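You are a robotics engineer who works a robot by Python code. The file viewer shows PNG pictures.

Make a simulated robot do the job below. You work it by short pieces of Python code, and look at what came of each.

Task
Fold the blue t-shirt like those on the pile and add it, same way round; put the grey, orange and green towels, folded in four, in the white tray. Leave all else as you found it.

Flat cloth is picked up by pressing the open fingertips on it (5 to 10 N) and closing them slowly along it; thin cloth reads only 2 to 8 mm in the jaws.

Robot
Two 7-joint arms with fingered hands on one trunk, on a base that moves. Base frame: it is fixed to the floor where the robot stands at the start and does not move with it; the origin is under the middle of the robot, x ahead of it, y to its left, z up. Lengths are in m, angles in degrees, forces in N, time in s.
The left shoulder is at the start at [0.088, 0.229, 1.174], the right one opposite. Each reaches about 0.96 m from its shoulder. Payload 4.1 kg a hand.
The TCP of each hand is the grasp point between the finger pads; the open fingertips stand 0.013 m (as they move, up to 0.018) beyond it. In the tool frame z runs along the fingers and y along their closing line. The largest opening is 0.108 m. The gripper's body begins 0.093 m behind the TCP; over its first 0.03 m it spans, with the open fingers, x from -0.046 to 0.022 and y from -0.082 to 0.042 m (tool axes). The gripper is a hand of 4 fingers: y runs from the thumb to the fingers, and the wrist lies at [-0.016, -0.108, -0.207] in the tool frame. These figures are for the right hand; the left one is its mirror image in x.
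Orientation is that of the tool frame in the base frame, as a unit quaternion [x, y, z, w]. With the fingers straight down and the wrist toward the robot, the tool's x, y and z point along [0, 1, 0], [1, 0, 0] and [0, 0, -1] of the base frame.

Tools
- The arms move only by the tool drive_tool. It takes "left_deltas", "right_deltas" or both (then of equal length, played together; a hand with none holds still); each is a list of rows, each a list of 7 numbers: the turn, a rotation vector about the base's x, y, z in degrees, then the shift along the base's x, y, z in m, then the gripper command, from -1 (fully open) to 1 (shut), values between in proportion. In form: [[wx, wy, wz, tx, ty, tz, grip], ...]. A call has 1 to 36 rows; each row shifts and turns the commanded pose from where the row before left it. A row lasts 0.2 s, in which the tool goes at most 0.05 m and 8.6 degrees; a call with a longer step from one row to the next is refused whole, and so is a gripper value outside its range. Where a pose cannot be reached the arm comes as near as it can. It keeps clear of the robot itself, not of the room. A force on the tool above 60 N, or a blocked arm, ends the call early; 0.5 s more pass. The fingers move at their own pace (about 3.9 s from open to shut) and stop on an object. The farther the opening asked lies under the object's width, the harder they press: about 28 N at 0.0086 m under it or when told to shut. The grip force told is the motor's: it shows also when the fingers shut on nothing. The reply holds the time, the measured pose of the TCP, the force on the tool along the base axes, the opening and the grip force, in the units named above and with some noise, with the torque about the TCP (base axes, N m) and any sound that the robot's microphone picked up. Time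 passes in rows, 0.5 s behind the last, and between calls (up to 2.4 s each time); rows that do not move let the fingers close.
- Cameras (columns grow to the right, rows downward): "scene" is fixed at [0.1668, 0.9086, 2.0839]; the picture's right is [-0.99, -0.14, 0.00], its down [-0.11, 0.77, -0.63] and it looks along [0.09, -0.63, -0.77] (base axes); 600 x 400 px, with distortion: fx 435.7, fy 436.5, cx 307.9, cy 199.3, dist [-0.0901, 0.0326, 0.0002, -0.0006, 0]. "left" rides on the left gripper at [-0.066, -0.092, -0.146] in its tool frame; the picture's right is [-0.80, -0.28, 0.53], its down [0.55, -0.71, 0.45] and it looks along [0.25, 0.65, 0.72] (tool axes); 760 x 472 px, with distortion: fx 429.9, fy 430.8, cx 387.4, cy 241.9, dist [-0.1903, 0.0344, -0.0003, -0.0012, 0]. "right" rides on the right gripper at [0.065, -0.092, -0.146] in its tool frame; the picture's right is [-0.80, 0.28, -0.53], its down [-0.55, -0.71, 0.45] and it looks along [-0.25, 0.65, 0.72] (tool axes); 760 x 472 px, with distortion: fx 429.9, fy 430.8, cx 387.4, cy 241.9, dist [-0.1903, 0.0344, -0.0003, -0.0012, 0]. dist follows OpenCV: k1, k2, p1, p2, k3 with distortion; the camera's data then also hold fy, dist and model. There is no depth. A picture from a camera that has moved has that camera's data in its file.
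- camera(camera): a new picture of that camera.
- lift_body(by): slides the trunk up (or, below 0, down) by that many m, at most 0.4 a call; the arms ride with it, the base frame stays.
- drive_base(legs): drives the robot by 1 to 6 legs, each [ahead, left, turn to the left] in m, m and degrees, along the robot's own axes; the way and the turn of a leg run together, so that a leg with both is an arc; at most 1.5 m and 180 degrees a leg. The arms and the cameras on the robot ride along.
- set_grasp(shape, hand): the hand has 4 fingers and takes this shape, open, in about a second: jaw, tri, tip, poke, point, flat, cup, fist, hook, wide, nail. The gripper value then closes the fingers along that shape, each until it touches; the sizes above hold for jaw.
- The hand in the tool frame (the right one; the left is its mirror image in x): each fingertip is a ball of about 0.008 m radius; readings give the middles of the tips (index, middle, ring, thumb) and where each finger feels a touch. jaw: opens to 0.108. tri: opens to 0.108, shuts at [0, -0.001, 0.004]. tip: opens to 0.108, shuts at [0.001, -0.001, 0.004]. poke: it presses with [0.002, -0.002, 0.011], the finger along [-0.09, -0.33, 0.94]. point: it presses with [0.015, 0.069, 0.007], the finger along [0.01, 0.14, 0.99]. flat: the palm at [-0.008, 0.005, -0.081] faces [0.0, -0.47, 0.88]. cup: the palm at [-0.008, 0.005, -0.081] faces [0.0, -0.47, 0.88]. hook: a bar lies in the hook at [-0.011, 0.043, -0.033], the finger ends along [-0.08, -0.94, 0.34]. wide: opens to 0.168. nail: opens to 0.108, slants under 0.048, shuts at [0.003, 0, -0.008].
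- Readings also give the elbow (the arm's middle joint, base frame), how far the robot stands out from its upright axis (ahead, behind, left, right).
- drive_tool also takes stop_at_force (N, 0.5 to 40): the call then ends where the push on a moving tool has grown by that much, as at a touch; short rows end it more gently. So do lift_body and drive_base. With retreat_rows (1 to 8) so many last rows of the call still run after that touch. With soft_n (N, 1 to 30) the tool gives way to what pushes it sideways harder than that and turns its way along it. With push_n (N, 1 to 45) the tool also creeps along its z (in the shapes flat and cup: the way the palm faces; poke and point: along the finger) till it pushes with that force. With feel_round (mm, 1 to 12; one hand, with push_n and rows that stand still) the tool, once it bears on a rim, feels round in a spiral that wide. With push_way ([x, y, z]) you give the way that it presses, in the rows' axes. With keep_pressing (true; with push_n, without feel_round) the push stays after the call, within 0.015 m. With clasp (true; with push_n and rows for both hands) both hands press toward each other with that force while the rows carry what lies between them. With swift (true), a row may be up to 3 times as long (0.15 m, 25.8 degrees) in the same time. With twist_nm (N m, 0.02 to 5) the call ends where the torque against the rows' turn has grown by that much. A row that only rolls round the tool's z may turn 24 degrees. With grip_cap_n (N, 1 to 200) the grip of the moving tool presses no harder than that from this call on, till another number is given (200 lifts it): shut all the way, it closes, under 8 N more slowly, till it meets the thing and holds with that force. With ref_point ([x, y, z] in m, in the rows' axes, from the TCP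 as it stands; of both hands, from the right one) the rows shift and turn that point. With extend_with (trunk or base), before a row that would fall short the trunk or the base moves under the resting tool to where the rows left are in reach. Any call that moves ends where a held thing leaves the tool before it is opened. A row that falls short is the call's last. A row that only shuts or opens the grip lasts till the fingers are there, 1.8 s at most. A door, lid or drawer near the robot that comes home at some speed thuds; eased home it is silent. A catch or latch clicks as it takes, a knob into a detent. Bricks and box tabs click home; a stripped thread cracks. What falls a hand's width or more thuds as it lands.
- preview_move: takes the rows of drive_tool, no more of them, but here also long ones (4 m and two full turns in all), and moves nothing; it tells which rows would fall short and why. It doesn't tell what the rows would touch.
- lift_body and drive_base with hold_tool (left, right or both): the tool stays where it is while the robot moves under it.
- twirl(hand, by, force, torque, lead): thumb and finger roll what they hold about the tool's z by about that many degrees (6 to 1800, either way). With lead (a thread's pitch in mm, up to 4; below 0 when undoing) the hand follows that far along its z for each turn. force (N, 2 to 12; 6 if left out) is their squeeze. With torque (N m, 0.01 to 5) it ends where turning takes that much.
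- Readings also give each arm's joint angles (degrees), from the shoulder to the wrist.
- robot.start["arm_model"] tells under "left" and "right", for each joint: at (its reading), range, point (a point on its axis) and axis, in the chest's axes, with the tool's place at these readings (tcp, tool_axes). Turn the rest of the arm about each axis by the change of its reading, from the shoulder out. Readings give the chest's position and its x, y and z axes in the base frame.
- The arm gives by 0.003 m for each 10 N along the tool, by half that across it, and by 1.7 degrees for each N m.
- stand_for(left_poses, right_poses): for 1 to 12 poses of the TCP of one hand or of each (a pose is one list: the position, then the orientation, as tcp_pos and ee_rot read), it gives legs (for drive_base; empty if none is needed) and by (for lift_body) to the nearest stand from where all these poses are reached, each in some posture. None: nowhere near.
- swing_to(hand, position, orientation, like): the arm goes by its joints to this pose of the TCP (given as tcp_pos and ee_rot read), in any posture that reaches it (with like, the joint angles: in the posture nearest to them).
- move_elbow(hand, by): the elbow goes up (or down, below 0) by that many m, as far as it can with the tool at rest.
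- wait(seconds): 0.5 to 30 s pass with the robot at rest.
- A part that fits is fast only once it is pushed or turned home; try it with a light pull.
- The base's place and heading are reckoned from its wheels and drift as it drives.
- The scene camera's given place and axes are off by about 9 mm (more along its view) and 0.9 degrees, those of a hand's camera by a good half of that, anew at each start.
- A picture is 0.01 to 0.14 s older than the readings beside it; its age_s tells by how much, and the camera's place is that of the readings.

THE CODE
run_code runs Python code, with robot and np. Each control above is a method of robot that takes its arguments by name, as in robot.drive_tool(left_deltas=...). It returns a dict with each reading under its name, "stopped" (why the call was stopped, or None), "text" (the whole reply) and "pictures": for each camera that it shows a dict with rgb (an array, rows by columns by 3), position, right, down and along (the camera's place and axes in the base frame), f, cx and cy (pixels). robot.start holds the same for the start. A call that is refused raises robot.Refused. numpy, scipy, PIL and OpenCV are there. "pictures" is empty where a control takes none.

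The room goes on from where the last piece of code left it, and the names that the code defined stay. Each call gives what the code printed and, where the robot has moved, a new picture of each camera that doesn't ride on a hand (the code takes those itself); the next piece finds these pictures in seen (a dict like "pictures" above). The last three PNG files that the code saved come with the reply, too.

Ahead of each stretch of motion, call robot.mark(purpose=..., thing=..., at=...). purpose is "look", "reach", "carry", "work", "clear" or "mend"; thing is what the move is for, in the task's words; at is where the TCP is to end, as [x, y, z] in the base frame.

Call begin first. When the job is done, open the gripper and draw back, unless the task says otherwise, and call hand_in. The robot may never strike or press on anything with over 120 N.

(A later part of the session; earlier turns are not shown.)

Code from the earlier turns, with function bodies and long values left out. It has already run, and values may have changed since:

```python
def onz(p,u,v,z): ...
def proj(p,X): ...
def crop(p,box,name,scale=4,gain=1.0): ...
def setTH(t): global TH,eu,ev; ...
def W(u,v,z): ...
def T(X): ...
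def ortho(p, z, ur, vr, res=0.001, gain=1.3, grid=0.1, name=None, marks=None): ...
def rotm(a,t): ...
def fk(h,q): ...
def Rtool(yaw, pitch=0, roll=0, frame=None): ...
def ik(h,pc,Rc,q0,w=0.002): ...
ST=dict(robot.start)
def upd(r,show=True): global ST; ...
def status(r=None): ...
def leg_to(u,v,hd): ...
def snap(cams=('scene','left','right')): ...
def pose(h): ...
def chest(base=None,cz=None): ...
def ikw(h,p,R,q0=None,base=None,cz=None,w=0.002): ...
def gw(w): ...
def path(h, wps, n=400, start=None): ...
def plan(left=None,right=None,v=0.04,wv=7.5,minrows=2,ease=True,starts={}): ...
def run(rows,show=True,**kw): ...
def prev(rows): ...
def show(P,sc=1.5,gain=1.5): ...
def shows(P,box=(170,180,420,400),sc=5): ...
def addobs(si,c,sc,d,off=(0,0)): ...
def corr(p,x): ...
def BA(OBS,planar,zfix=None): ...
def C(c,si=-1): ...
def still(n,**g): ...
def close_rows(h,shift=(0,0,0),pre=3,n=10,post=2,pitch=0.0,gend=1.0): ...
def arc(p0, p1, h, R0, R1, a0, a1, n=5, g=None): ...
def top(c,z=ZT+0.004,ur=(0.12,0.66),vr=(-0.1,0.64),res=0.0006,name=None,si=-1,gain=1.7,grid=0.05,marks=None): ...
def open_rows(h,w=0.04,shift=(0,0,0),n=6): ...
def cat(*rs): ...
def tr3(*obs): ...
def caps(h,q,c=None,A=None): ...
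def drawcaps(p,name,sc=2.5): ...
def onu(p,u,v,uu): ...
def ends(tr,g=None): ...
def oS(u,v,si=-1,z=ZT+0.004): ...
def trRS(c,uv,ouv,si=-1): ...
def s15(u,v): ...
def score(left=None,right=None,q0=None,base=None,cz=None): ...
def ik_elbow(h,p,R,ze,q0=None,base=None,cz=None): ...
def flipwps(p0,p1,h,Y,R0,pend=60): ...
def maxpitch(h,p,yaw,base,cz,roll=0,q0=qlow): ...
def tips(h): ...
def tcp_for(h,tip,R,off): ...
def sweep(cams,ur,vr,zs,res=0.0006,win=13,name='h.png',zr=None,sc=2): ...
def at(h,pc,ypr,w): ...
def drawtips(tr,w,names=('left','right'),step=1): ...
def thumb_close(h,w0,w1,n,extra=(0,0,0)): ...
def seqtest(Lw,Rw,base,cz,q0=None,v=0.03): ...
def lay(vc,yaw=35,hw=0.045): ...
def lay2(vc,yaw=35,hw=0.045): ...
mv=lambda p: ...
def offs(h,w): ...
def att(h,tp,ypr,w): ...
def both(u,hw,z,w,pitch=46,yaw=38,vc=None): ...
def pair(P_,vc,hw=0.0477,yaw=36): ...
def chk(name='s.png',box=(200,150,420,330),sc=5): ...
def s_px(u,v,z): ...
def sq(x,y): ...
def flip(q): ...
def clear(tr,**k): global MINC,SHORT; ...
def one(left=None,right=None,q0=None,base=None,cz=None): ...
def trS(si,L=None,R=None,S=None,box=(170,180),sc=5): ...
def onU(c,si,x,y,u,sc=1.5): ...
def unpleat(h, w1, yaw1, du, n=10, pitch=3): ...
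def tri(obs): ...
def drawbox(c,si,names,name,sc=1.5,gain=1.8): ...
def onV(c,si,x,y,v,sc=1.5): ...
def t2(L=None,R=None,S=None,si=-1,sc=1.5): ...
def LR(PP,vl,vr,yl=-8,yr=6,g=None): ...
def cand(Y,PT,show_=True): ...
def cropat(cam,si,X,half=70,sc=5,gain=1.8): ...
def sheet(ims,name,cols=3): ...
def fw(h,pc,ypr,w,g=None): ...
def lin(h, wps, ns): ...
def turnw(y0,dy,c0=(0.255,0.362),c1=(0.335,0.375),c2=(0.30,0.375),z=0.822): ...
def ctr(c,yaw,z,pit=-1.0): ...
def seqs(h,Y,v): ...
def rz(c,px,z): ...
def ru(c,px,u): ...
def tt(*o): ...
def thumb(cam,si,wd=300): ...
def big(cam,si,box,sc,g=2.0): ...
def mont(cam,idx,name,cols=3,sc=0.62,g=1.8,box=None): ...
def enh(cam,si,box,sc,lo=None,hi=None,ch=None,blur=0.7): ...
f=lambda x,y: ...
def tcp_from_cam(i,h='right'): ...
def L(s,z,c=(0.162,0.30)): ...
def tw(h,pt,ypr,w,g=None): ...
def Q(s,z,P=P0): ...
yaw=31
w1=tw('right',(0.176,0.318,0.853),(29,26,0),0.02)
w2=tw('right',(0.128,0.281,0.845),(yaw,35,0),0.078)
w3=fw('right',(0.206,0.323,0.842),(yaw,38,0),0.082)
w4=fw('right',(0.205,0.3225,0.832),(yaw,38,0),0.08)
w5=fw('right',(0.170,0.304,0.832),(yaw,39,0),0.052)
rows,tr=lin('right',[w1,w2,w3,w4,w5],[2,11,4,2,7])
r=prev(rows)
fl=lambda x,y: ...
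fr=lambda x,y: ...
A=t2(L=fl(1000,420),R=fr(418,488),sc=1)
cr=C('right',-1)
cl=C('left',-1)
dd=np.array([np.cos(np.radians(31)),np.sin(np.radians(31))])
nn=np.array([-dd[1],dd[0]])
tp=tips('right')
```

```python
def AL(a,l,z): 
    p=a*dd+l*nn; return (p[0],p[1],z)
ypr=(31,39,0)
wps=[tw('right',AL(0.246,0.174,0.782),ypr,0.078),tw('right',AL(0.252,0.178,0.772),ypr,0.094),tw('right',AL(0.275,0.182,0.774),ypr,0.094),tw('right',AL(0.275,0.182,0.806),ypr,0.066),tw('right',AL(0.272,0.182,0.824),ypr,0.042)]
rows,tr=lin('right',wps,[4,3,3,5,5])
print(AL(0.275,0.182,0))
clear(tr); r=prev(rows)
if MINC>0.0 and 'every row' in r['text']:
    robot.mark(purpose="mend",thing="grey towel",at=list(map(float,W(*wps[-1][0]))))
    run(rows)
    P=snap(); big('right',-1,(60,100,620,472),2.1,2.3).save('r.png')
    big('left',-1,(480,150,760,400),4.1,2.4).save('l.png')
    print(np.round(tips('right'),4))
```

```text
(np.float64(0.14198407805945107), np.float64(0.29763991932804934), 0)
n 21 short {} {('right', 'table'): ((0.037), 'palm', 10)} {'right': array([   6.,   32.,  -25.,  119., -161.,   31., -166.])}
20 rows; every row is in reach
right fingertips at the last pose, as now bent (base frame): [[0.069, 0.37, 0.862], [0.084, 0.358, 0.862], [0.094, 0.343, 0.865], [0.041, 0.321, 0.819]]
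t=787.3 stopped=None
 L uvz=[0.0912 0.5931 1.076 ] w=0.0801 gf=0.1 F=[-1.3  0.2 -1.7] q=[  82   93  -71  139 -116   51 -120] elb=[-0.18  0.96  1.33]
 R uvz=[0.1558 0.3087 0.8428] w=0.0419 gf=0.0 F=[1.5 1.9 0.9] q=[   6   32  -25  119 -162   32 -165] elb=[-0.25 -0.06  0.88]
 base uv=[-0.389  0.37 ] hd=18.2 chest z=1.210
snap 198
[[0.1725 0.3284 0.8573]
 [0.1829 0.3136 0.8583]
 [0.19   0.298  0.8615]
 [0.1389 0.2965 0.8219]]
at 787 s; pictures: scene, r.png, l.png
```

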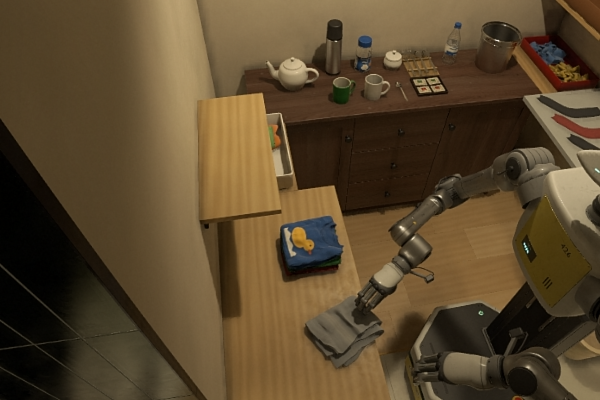

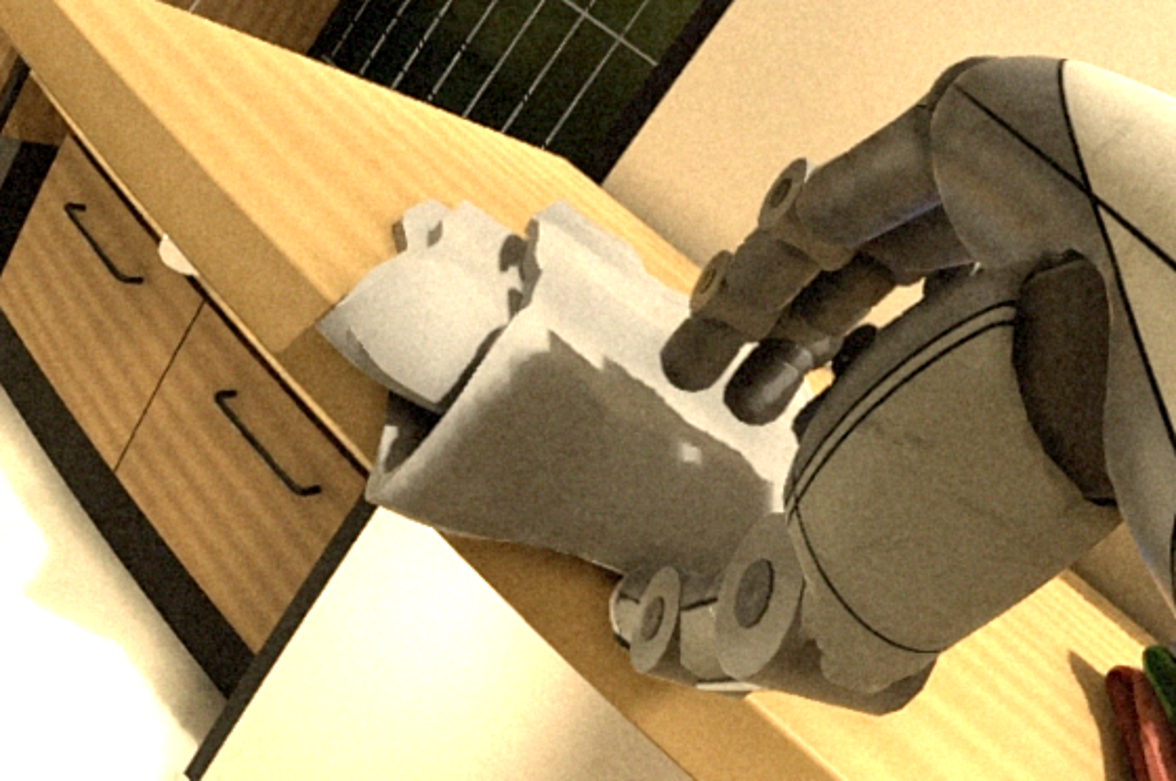

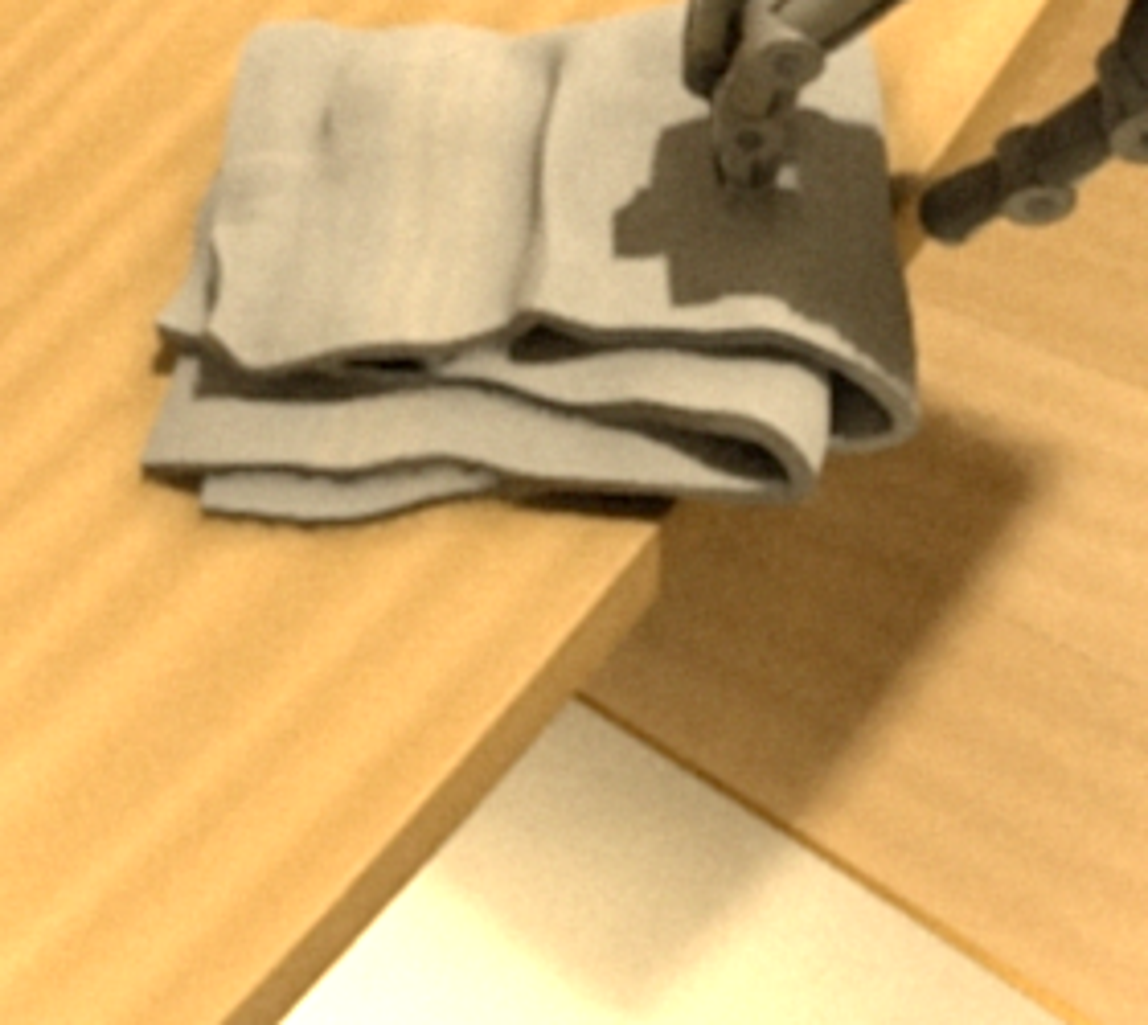

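```python
cl=C('left',-1)
for px in [fl(917,380),fl(903,290),fl(890,200),fl(880,100)]:
    for z in (0.815,0.825):
        p=rz(cl,px,z); print('L apex',z,round(p[:2]@dd,4),round(p[:2]@nn,4),np.round(p,3))
print('outer',t2(L=fl(916,415),R=fr(367,497),sc=1))
print('inner',t2(L=fl(812,478),R=fr(316,327),sc=1))
for px in [fl(650,535),fl(400,830),fl(915,215),fl(1040,10)]:
    print('edge',np.round(rz(cl,px,0.813),3))
```

```text
L apex 0.815 0.2838 0.2297 [0.125 0.343 0.815]
L apex 0.825 0.283 0.2371 [0.121 0.349 0.825]
L apex 0.815 0.2872 0.2024 [0.142 0.321 0.815]
L apex 0.825 0.2863 0.2104 [0.137 0.328 0.825]
L apex 0.815 0.2902 0.1728 [0.16  0.298 0.815]
L apex 0.825 0.2893 0.1817 [0.154 0.305 0.825]
L apex 0.815 0.2923 0.1373 [0.18  0.268 0.815]
L apex 0.825 0.2913 0.147 [0.174 0.276 0.825]
outer (array([0.121, 0.349, 0.806]), [0.0024, 0.0024])
inner (array([0.127, 0.383, 0.821]), [0.0022, 0.0022])
edge [0.156 0.41  0.813]
edge [0.155 0.504 0.813]
edge [0.153 0.298 0.813]
edge [0.157 0.22  0.813]
at 787 s; pictures: none, as the robot has not moved
```

```python
ypr=(31,39,0)
wps=[tw('right',AL(0.266,0.180,0.798),ypr,0.076),tw('right',AL(0.272,0.180,0.778),ypr,0.084),tw('right',AL(0.272,0.180,0.7685),ypr,0.084),tw('right',AL(0.272,0.180,0.803),ypr,0.029)]
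rows,tr=lin('right',wps,[6,3,2,14])
clear(tr); r=prev(rows)
if MINC>0.0 and 'every row' in r['text']:
    robot.mark(purpose="mend",thing="grey towel",at=list(map(float,W(*wps[-1][0]))))
    run(rows,grip_cap_n=14)
    P=snap(); big('right',-1,(60,100,620,472),2.1,2.3).save('r.png')
    big('left',-1,(480,150,760,400),4.1,2.4).save('l.png')
    print(np.round(tips('right'),4))
```

```text
n 26 short {} {('right', 'table'): ((0.031), 'palm', 11)} {'right': array([   4.,   32.,  -26.,  116., -162.,   27., -166.])}
25 rows; every row is in reach
right fingertips at the last pose, as now bent (base frame): [[0.064, 0.361, 0.834], [0.078, 0.35, 0.835], [0.089, 0.337, 0.838], [0.041, 0.321, 0.798]]
t=792.8 stopped=None
 L uvz=[0.091  0.5932 1.076 ] w=0.0801 gf=0.1 F=[-1.2  0.5 -1. ] q=[  82   93  -71  138 -116   51 -120] elb=[-0.18  0.96  1.33]
 R uvz=[0.1532 0.3068 0.8212] w=0.0326 gf=11.1 F=[3.8 2.3 7.2] q=[   4   33  -27  117 -164   27 -165] elb=[-0.26 -0.06  0.88]
 base uv=[-0.389  0.37 ] hd=18.2 chest z=1.210
snap 199
[[0.1667 0.3257 0.8339]
 [0.1772 0.3096 0.8352]
 [0.1835 0.2932 0.8349]
 [0.1428 0.3009 0.8104]]
at 793 s; pictures: scene, r.png, l.png
```

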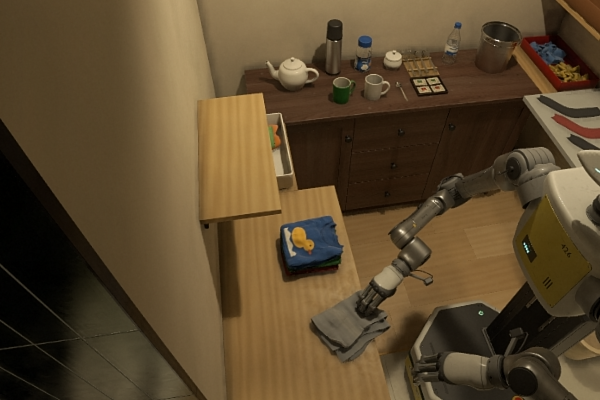

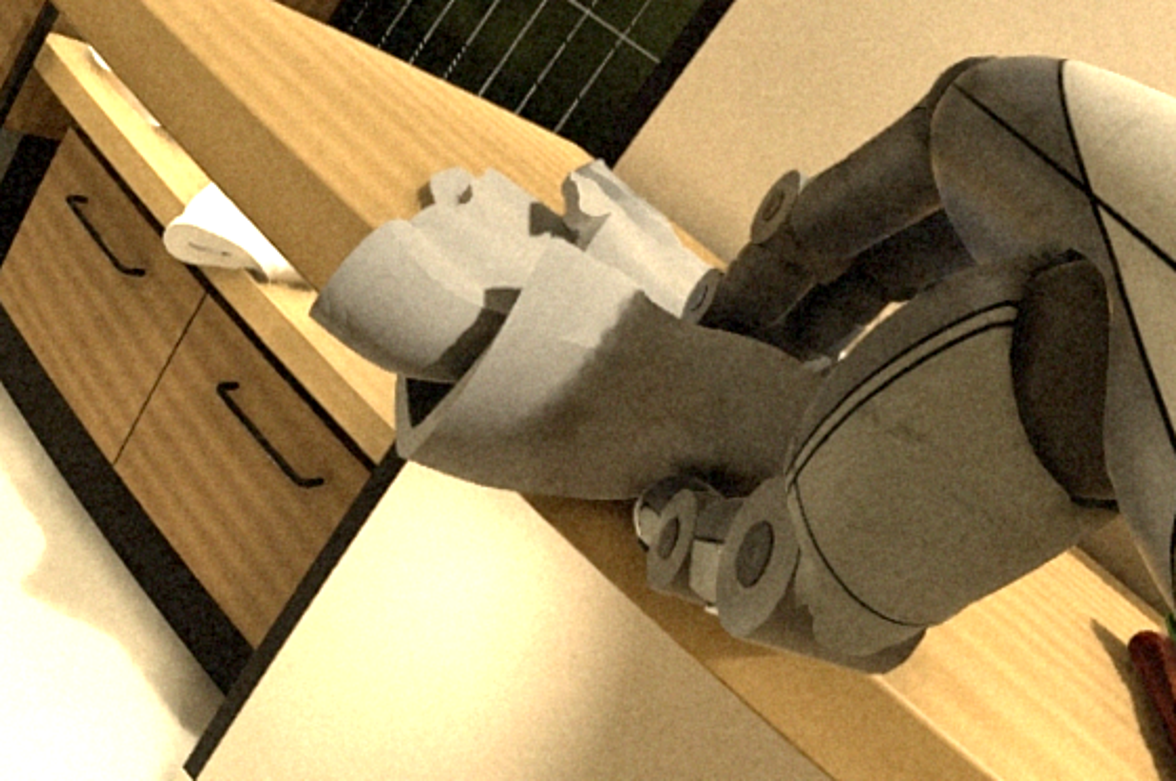

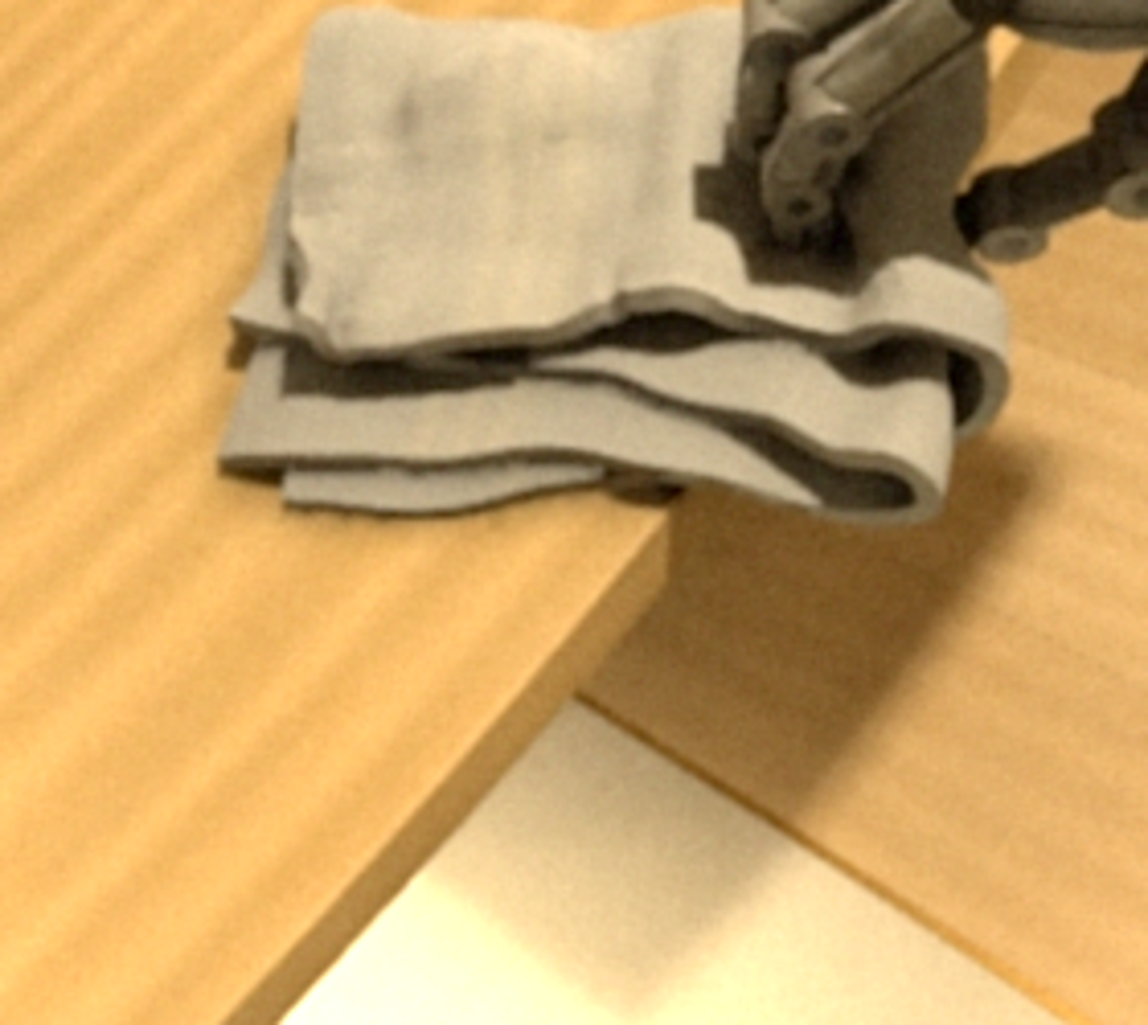

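```python
for cz in [1.21,1.15,1.10,1.05]:
  for yaw,p in [(31,50),(31,56),(40,56)]:
    wps=[tw('right',AL(0.25,0.19,0.80),(31,39,0),0.06),tw('right',AL(0.245,0.195,0.775),(yaw,p-6,0),0.1),tw('right',AL(0.285,0.2,0.772),(yaw,p,0),0.08),tw('right',AL(0.283,0.2,0.815),(yaw,p,0),0.012)]
    rows,tr=lin('right',wps,[4,6,4,6])
    print(cz,yaw,p,end=' '); clear(tr,cz=cz)
```

```text
1.21 31 50 n 21 short {} {('right', 'table'): ((0.036), 'palm', 14)} {'right': array([  -0.,   28.,  -26.,  113., -163.,   12., -171.])}
1.21 31 56 n 21 short {'right': ((0.002), (2.0), 15)} {('right', 'table'): ((0.038), 'palm', 14)} {'right': array([  -1.,   29.,  -27.,  110., -163.,    2., -171.])}
1.21 40 56 n 21 short {} {('right', 'table'): ((0.036), 'palm', 14)} {'right': array([   5.,   37.,  -33.,  108., -162.,   -3., -165.])}
1.15 31 50 n 21 short {} {('right', 'table'): ((0.037), 'palm', 14)} {'right': array([   1.,   28.,  -22.,  122., -162.,   22., -171.])}
1.15 31 56 n 21 short {} {('right', 'table'): ((0.039), 'palm', 14)} {'right': array([  -1.,   28.,  -23.,  119., -163.,   12., -171.])}
1.15 40 56 n 21 short {} {('right', 'table'): ((0.036), 'palm', 14)} {'right': array([   6.,   39.,  -30.,  117., -160.,    6., -164.])}
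1.1 31 50 n 21 short {} {('right', 'table'): ((0.037), 'palm', 14)} {'right': array([   4.,   28.,  -20.,  128., -162.,   32., -168.])}
1.1 31 56 n 21 short {} {('right', 'table'): ((0.04), 'palm', 14)} {'right': array([   1.,   27.,  -20.,  126., -162.,   21., -170.])}
1.1 40 56 n 21 short {} {('right', 'table'): ((0.036), 'palm', 14)} {'right': array([   8.,   40.,  -26.,  123., -156.,   14., -164.])}
1.05 31 50 n 21 short {} {('right', 'table'): ((0.037), 'palm', 14)} {'right': array([   9.,   30.,  -18.,  134., -161.,   41., -163.])}
1.05 31 56 n 21 short {} {('right', 'table'): ((0.04), 'palm', 14)} {'right': array([   5.,   28.,  -17.,  132., -162.,   31., -167.])}
1.05 40 56 n 21 short {} {('right', 'table'): ((0.036), 'palm', 14)} {'right': array([  11.,   40.,  -22.,  128., -152.,   22., -164.])}
at 793 s; pictures: none, as the robot has not moved
```

```python
wps=[tw('right',AL(0.262,0.185,0.811),(31,40,0),0.048),tw('right',AL(0.246,0.192,0.792),(33,46,0),0.082),tw('right',AL(0.252,0.203,0.766),(35,52,0),0.104),tw('right',AL(0.290,0.205,0.768),(35,53,0),0.102),tw('right',AL(0.286,0.201,0.798),(35,53,0),0.066),tw('right',AL(0.279,0.195,0.817),(34,50,0),0.044)]
rows,tr=lin('right',wps,[4,6,4,3,7,4])
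print(AL(0.29,0.205,0),AL(0.279,0.195,0))
clear(tr); r=prev(rows)
if MINC>0.0 and 'every row' in r['text']:
    robot.mark(purpose="mend",thing="grey towel",at=list(map(float,W(*wps[-1][0]))))
    run(rows)
    P=snap(); big('right',-1,(60,100,620,472),2.1,2.3).save('r.png')
    big('left',-1,(480,150,760,400),4.1,2.4).save('l.png')
    print(np.round(tips('right'),4))
```

```text
(np.float64(0.14299571184705145), np.float64(0.3250803383678487), 0) (np.float64(0.1387172522884288), np.float64(0.31084324653681705), 0)
n 29 short {} {('right', 'table'): ((0.037), 'palm', 17)} {'right': array([   3.,   31.,  -27.,  113., -160.,   12., -170.])}
28 rows; every row is in reach
right fingertips at the last pose, as now bent (base frame): [[0.05, 0.371, 0.853], [0.065, 0.36, 0.854], [0.077, 0.345, 0.853], [0.041, 0.343, 0.823]]
t=800.1 stopped=None
 L uvz=[0.0912 0.593  1.076 ] w=0.0801 gf=0.0 F=[-1.   0.9 -1.5] q=[  82   93  -71  138 -116   51 -120] elb=[-0.18  0.96  1.33]
 R uvz=[0.1504 0.3214 0.839 ] w=0.0470 gf=4.6 F=[0.4 1.2 0.8] q=[   2   32  -27  114 -163   13 -168] elb=[-0.27 -0.06  0.88]
 base uv=[-0.389  0.37 ] hd=18.2 chest z=1.210
snap 200
[[0.1651 0.341  0.8599]
 [0.174  0.3251 0.8593]
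 [0.1809 0.3087 0.8602]
 [0.1375 0.31   0.8139]]
at 800 s; pictures: scene, r.png, l.png
```

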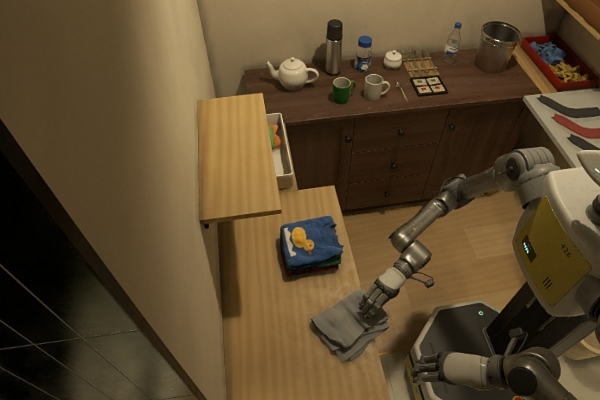

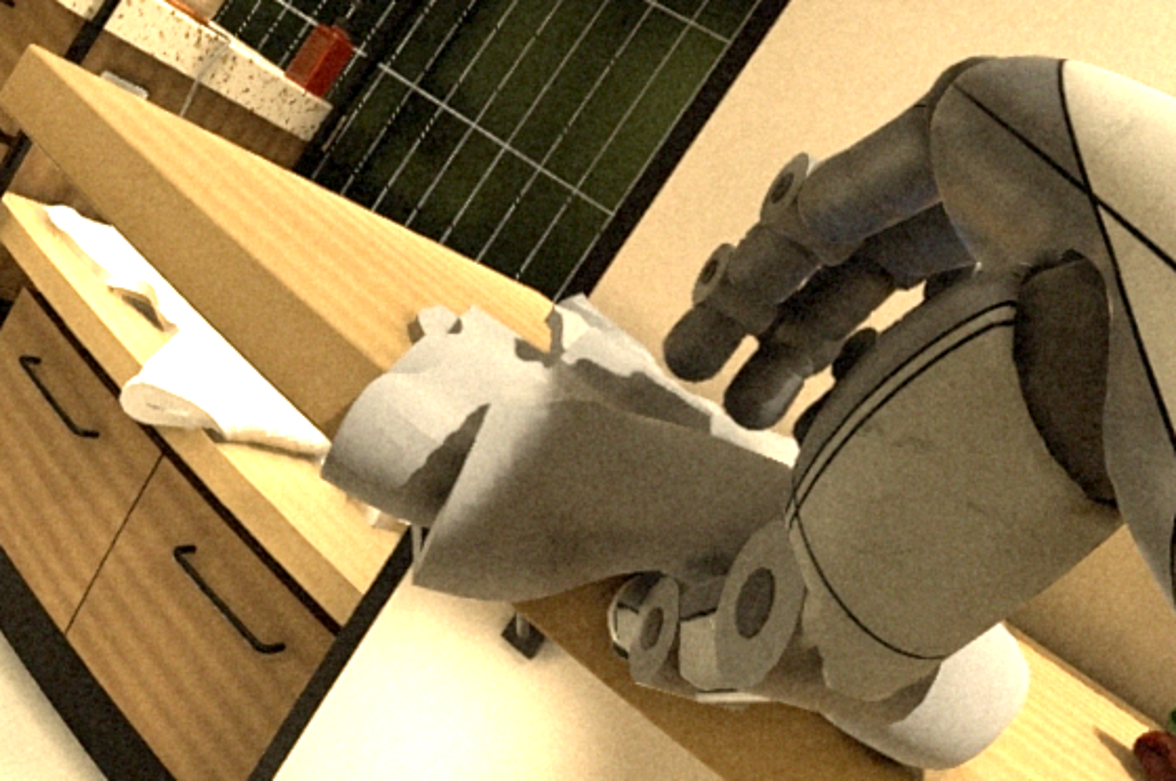

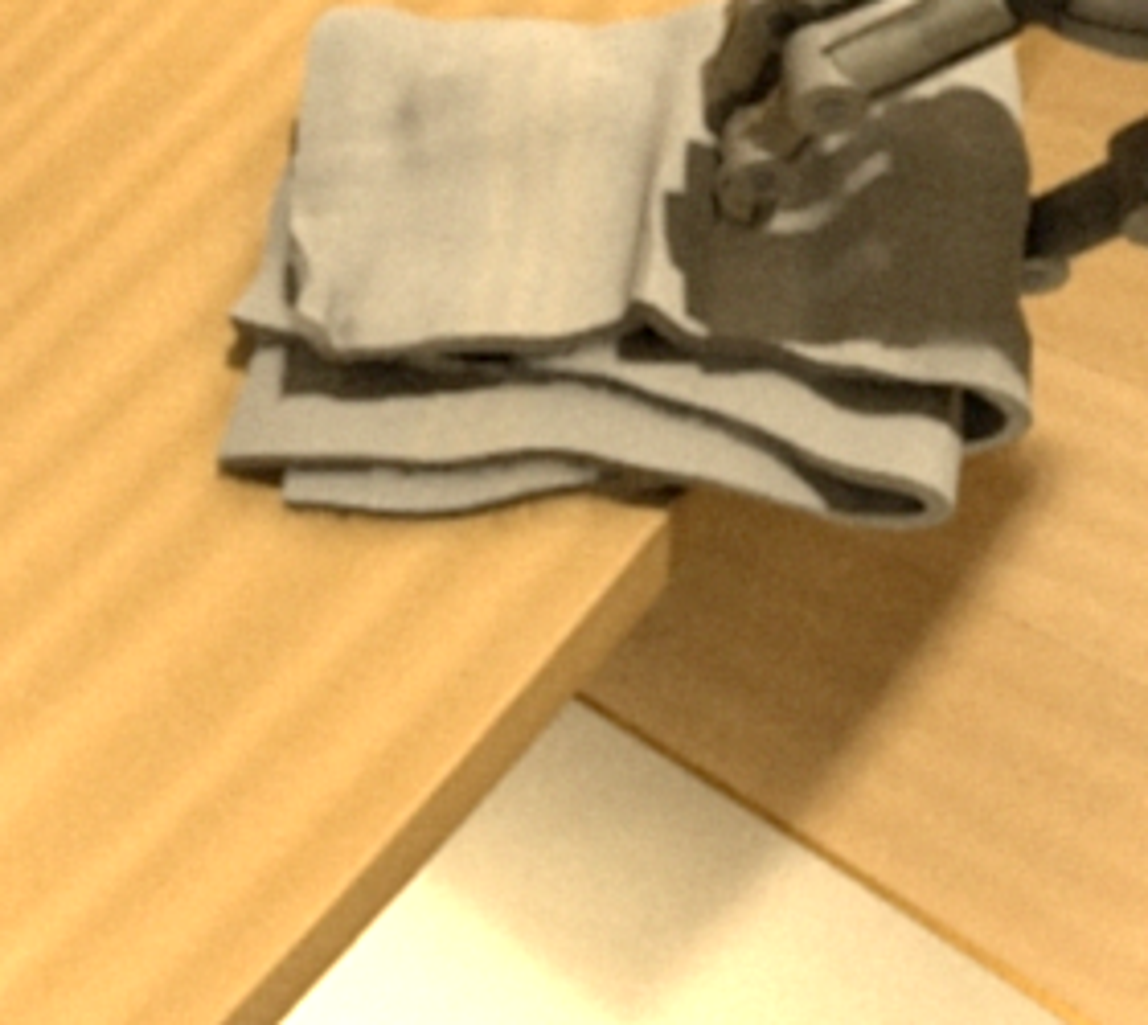

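```python
cl=C('left',-1)
for px in [fl(1030,380),fl(1022,290),fl(1028,180)]:
    for z in (0.81,0.825):
        p=rz(cl,px,z); print('L apex',z,round(p[:2]@dd,4),round(p[:2]@nn,4))
for px in [fl(958,490),fl(955,400)]:
    p=rz(cl,px,0.805); print('inner',round(p[:2]@dd,4),round(p[:2]@nn,4))
tp=tips('right')
for nm,p in [('idx',tp[0]),('mid',tp[1]),('thumb',tp[3])]:
    print(nm,round(p[:2]@dd,4),round(p[:2]@nn,4),round(p[2],4))
print('outer',t2(L=fl(1028,415),R=fr(413,583),sc=1))
print('inner',t2(L=fl(952,500),R=fr(322,475),sc=1))
```

```text
L apex 0.81 0.2575 0.2273
L apex 0.825 0.2575 0.2382
L apex 0.81 0.2586 0.2004
L apex 0.825 0.2585 0.2124
L apex 0.81 0.2554 0.1652
L apex 0.825 0.2554 0.1786
inner 0.2746 0.2542
inner 0.2754 0.2287
idx 0.3172 0.2072 0.8599
mid 0.3166 0.1891 0.8593
thumb 0.2775 0.1949 0.8139
outer (array([0.099, 0.336, 0.805]), [0.0027, 0.0027])
inner (array([0.102, 0.364, 0.806]), [0.0019, 0.0019])
at 800 s; pictures: none, as the robot has not moved
```

```python
ypr=(34,50,0)
wps=[tw('right',AL(0.286,0.200,0.793),ypr,0.052),tw('right',AL(0.287,0.200,0.781),ypr,0.052),tw('right',AL(0.286,0.199,0.806),ypr,0.020)]
rows,tr=lin('right',wps,[3,3,9])
clear(tr); r=prev(rows)
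if MINC>0.0 and 'every row' in r['text']:
    robot.mark(purpose="mend",thing="grey towel",at=list(map(float,W(*wps[-1][0]))))
    run(rows,grip_cap_n=14)
    P=snap(); big('right',-1,(60,100,620,472),2.1,2.3).save('r.png')
    big('left',-1,(480,150,760,400),4.1,2.4).save('l.png')
    print(np.round(tips('right'),4))
```

```text
n 16 short {} {('right', 'table'): ((0.039), 'palm', 6)} {'right': array([   2.,   31.,  -28.,  111., -162.,    9., -170.])}
15 rows; every row is in reach
right fingertips at the last pose, as now bent (base frame): [[0.05, 0.378, 0.842], [0.065, 0.366, 0.841], [0.077, 0.353, 0.845], [0.034, 0.341, 0.797]]
t=804.2 stopped=None
 L uvz=[0.0911 0.5932 1.076 ] w=0.0801 gf=0.0 F=[-1.5 -0.5 -2.7] q=[  82   93  -71  138 -116   51 -120] elb=[-0.18  0.96  1.33]
 R uvz=[0.1489 0.3265 0.8228] w=0.0241 gf=13.1 F=[-0.1  2.   5.2] q=[   2   31  -28  112 -164    9 -168] elb=[-0.27 -0.05  0.88]
 base uv=[-0.389  0.37 ] hd=18.2 chest z=1.210
snap 201
[[0.1564 0.3413 0.8352]
 [0.1679 0.3272 0.8361]
 [0.1746 0.3102 0.8359]
 [0.1433 0.3246 0.8132]]
at 804 s; pictures: scene, r.png, l.png
```

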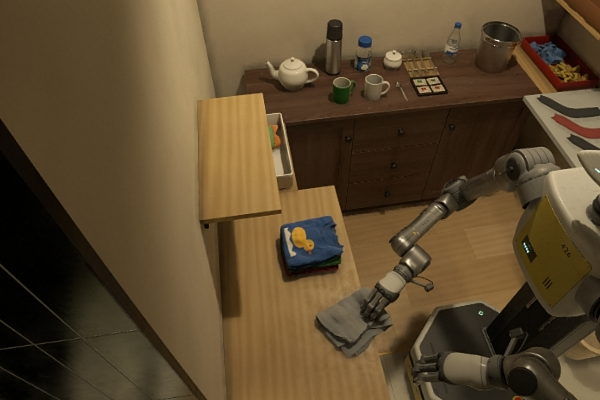

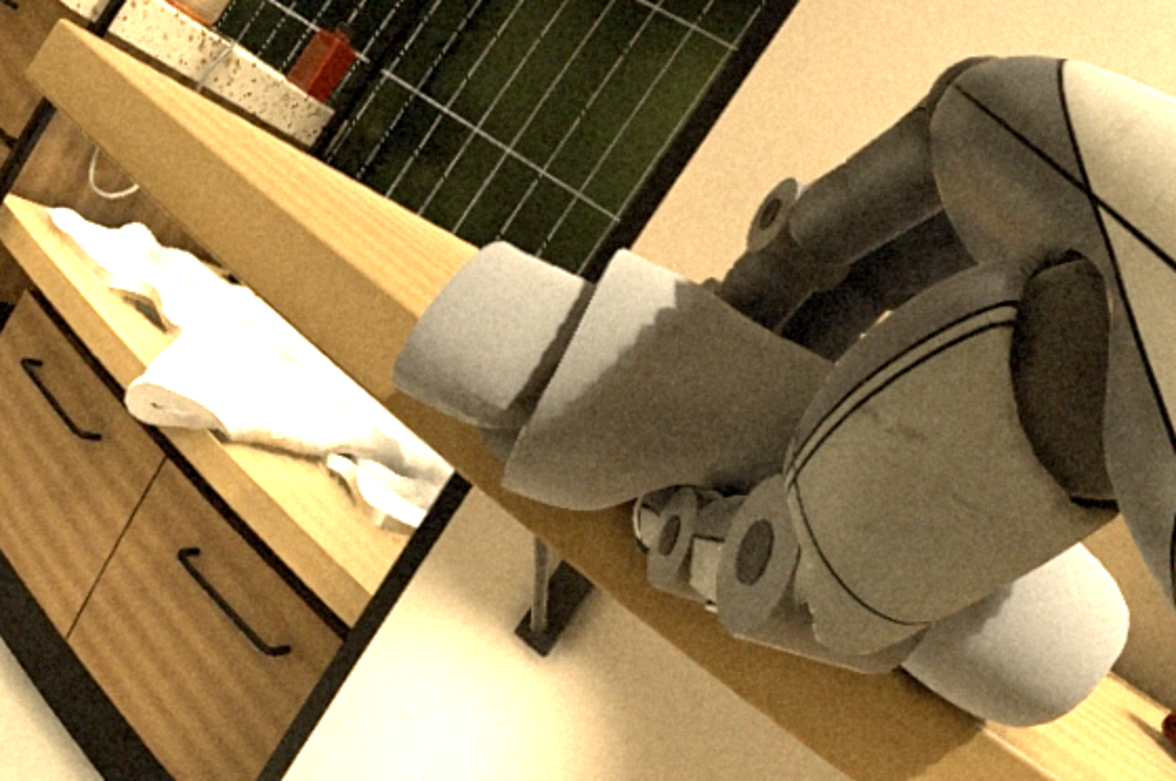

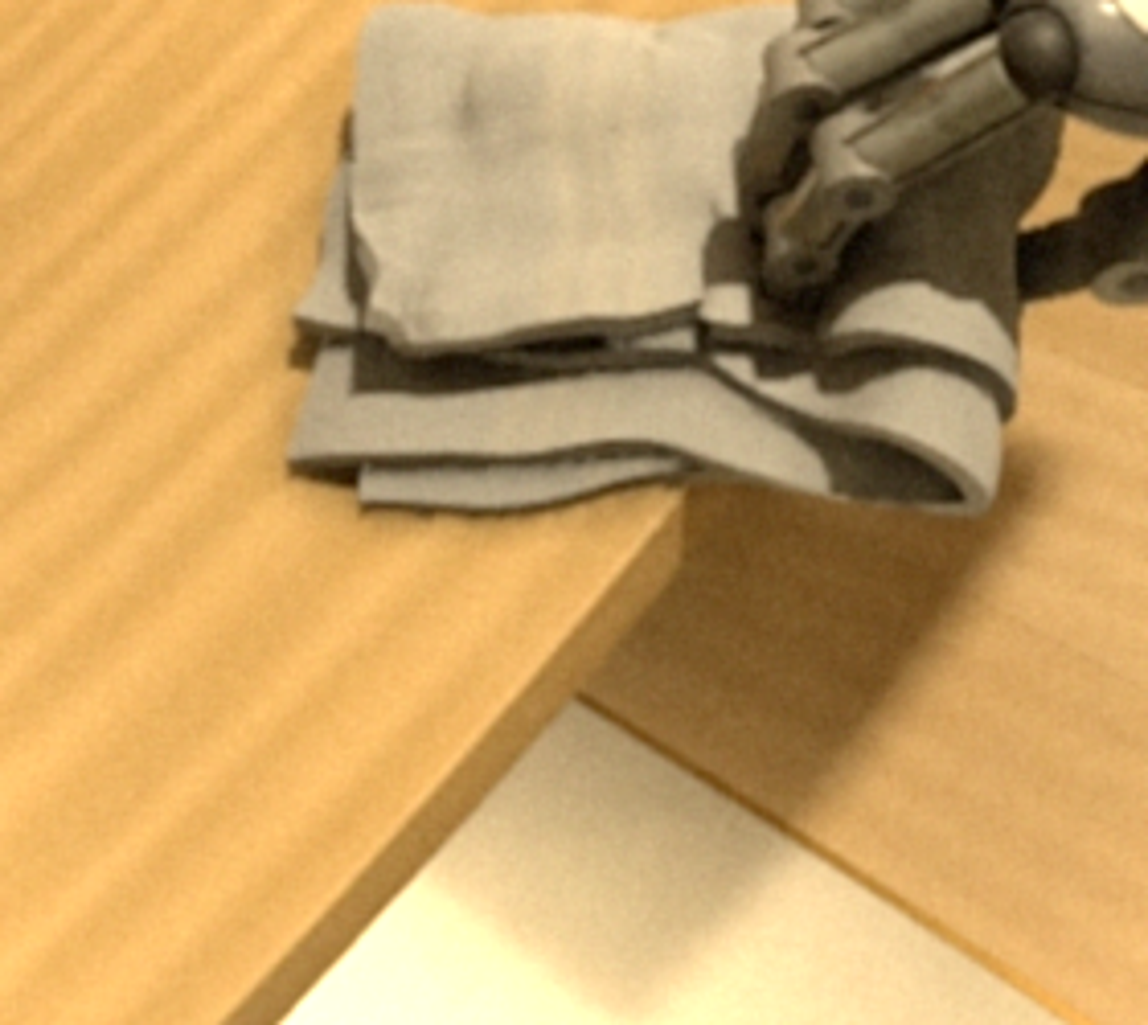

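```python
ypr=(34,49,0)
g=gw(0.002)
wps=[tw('right',AL(0.283,0.199,0.822),ypr,0.014,gw(0.008)),tw('right',AL(0.281,0.199,0.828),ypr,0.012,g),tw('right',AL(0.281,0.199,0.829),ypr,0.012,g)]
rows,tr=lin('right',wps,[4,2,2])
robot.mark(purpose="mend",thing="grey towel",at=list(map(float,W(0.21,0.33,1.06))))
run(rows,grip_cap_n=14)
P=snap(); big('right',-1,(60,100,620,472),2.1,2.3).save('r0.png')
wd=ST['right_grip_width'] if 'right_grip_width' in ST else None
print(wd)
if wd is None or wd>0.005:
    rows,tr=plan(right=[((0.165,0.33,0.90),Rtool(33,42,0),g),((0.20,0.335,0.99),Rtool(28,30,0),g),((0.215,0.33,1.045),Rtool(24,20,0),g)],v=0.022)
    clear(tr); r=prev(rows)
    if MINC>0.0 and 'every row' in r['text']:
        run(rows)
        P=snap(); big('right',-1,(60,100,620,472),2.1,2.6).save('r.png')
        big('left',-1,(420,0,760,300),3.4,2.4).save('l.png')
```

```text
t=806.5 stopped=None
 L uvz=[0.0912 0.5931 1.076 ] w=0.0801 gf=0.0 F=[-1.4 -0.5 -2.7] q=[  82   93  -71  138 -116   51 -120] elb=[-0.18  0.96  1.33]
 R uvz=[0.1426 0.3208 0.8401] w=0.0166 gf=14.3 F=[ 0.4 -0.4 -0.5] q=[   2   32  -27  116 -163   15 -168] elb=[-0.28 -0.06  0.88]
 base uv=[-0.389  0.37 ] hd=18.2 chest z=1.210
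snap 202
0.0166
n 13 short {} {} {'right': array([  41.,   25.,  -15.,  121., -151.,   91., -158.])}
12 rows; every row is in reach
right fingertips at the last pose, as now bent (base frame): [[0.111, 0.397, 1.047], [0.123, 0.384, 1.047], [0.133, 0.367, 1.049], [0.098, 0.375, 1.041]]
t=809.4 stopped=None
 L uvz=[0.0913 0.5935 1.0759] w=0.0801 gf=0.0 F=[-1.  -1.4 -2.1] q=[  82   93  -70  139 -116   52 -120] elb=[-0.18  0.96  1.33]
 R uvz=[0.2152 0.3306 1.0448] w=0.0131 gf=13.8 F=[ 1.1  0.5 -1.7] q=[  48   36  -26  121 -145   85 -144] elb=[-0.01 -0.03  1.03]
 base uv=[-0.389  0.37 ] hd=18.1 chest z=1.210
snap 203
at 810 s; pictures: scene, r0.png, r.png, l.png
```

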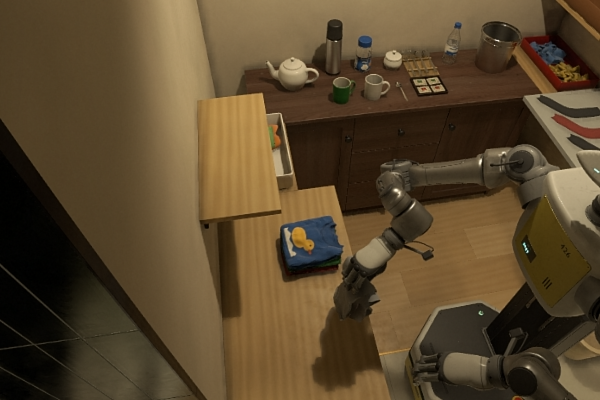

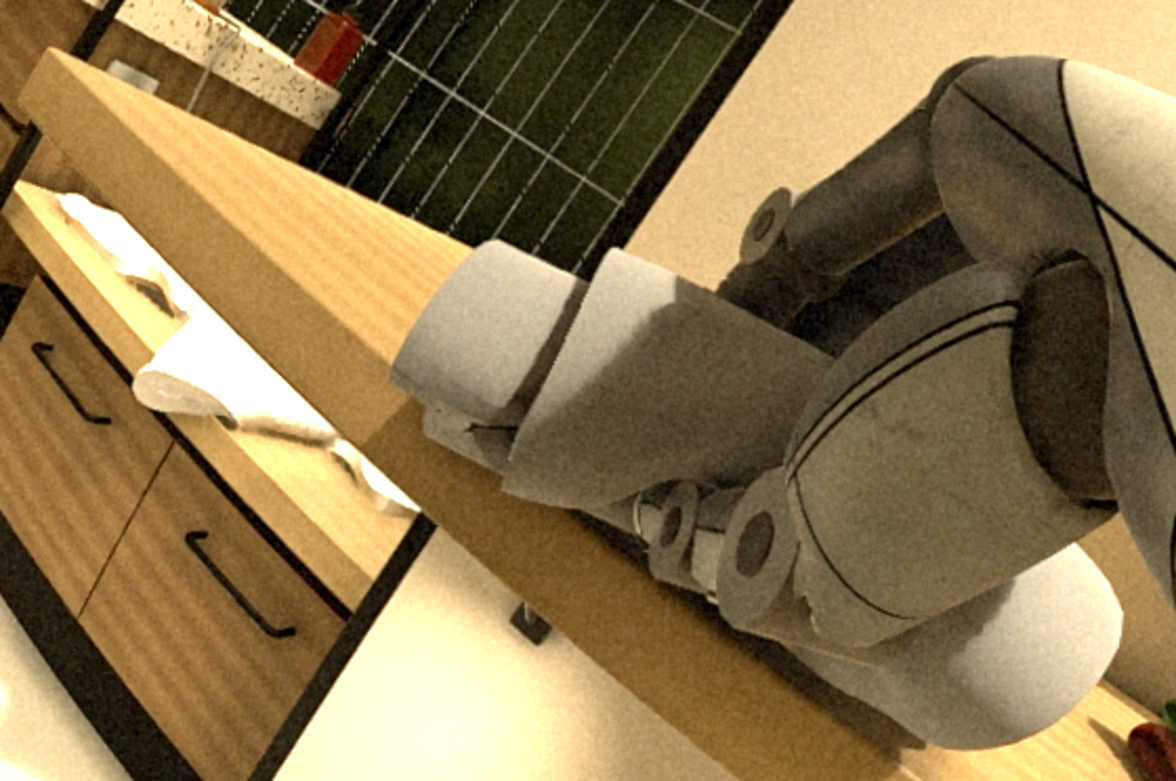

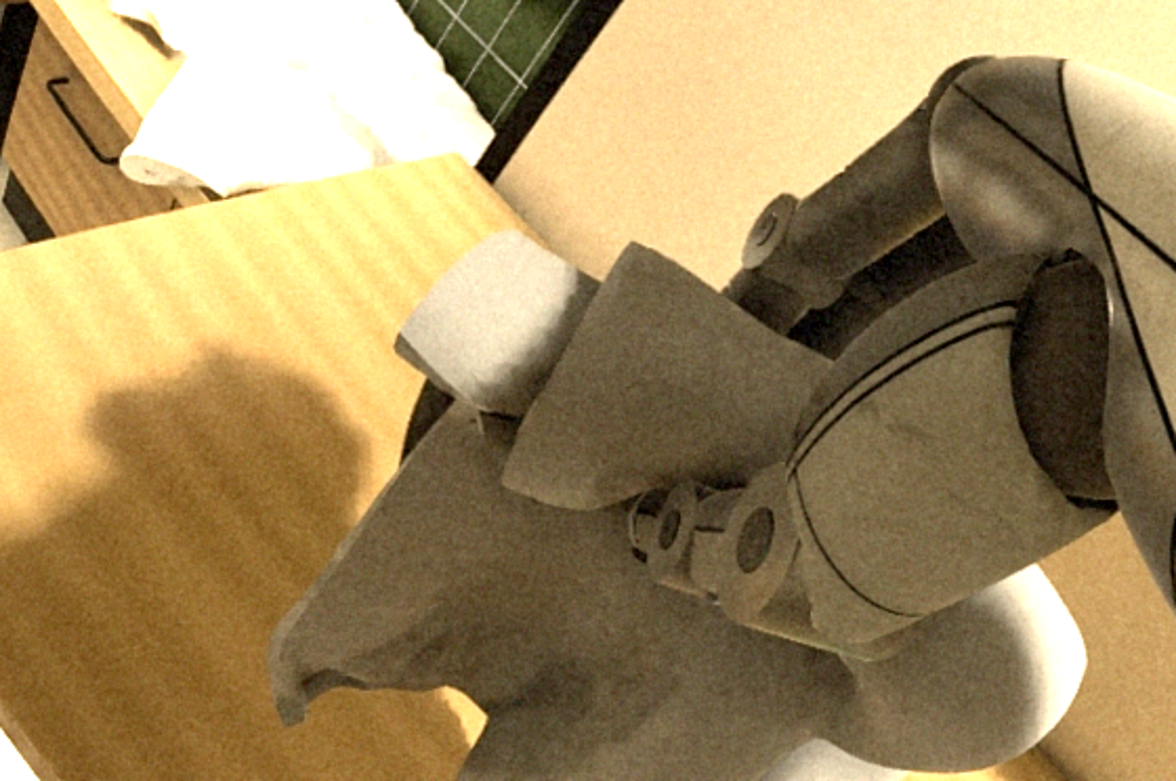

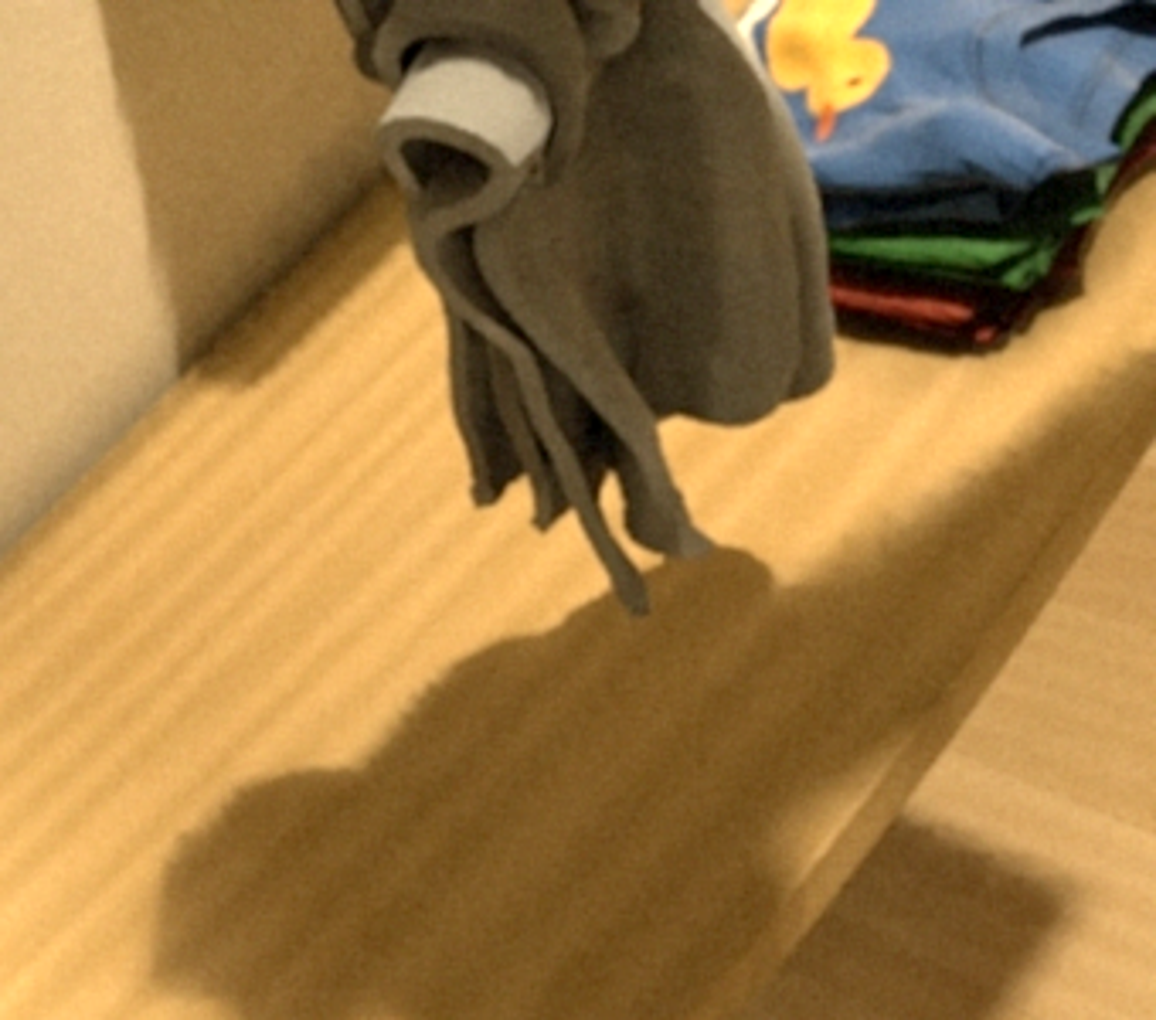

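```python
fl=lambda x,y:(420+x/3.4,0+y/3.4); fr=lambda x,y:(60+x/2.1,100+y/2.1)
A=t2(L=fl(702,550),R=fr(292,722),sc=1); print('L4',A)
cl=C('left',-1); print(np.round(T(np.array(cl['position'])),3))
d3=np.array([np.cos(np.radians(24)),np.sin(np.radians(24))]); n3=np.array([-d3[1],d3[0]])
print('tcp',np.array([0.2152,0.3306])@d3,np.array([0.2152,0.3306])@n3)
for nm,px in [('L1',fl(482,502)),('L2',fl(543,528)),('L3',fl(640,612)),('L4',fl(702,550)),('closed',fl(832,372))]:
    print(nm,[(z,round(float(rz(cl,px,z)[:2]@d3),3),round(float(rz(cl,px,z)[:2]@n3),3)) for z in (0.85,0.87,0.89,0.91)])
shows(P,(310,240,410,340),10)
```

```text
L4 (array([0.185, 0.355, 0.913]), [0.0008, 0.0008])
[-0.044  0.571  1.199]
tcp 0.33106211668554725 0.21448840270673164
L1 [(0.85, 0.429, 0.154), (0.87, 0.415, 0.176), (0.89, 0.402, 0.198), (0.91, 0.388, 0.22)]
L2 [(0.85, 0.401, 0.17), (0.87, 0.389, 0.191), (0.89, 0.377, 0.212), (0.91, 0.365, 0.234)]
L3 [(0.85, 0.356, 0.211), (0.87, 0.347, 0.23), (0.89, 0.338, 0.249), (0.91, 0.328, 0.268)]
L4 [(0.85, 0.341, 0.184), (0.87, 0.333, 0.205), (0.89, 0.324, 0.225), (0.91, 0.316, 0.245)]
closed [(0.85, 0.31, 0.099), (0.87, 0.303, 0.125), (0.89, 0.296, 0.15), (0.91, 0.29, 0.175)]
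at 810 s; pictures: s.png
```

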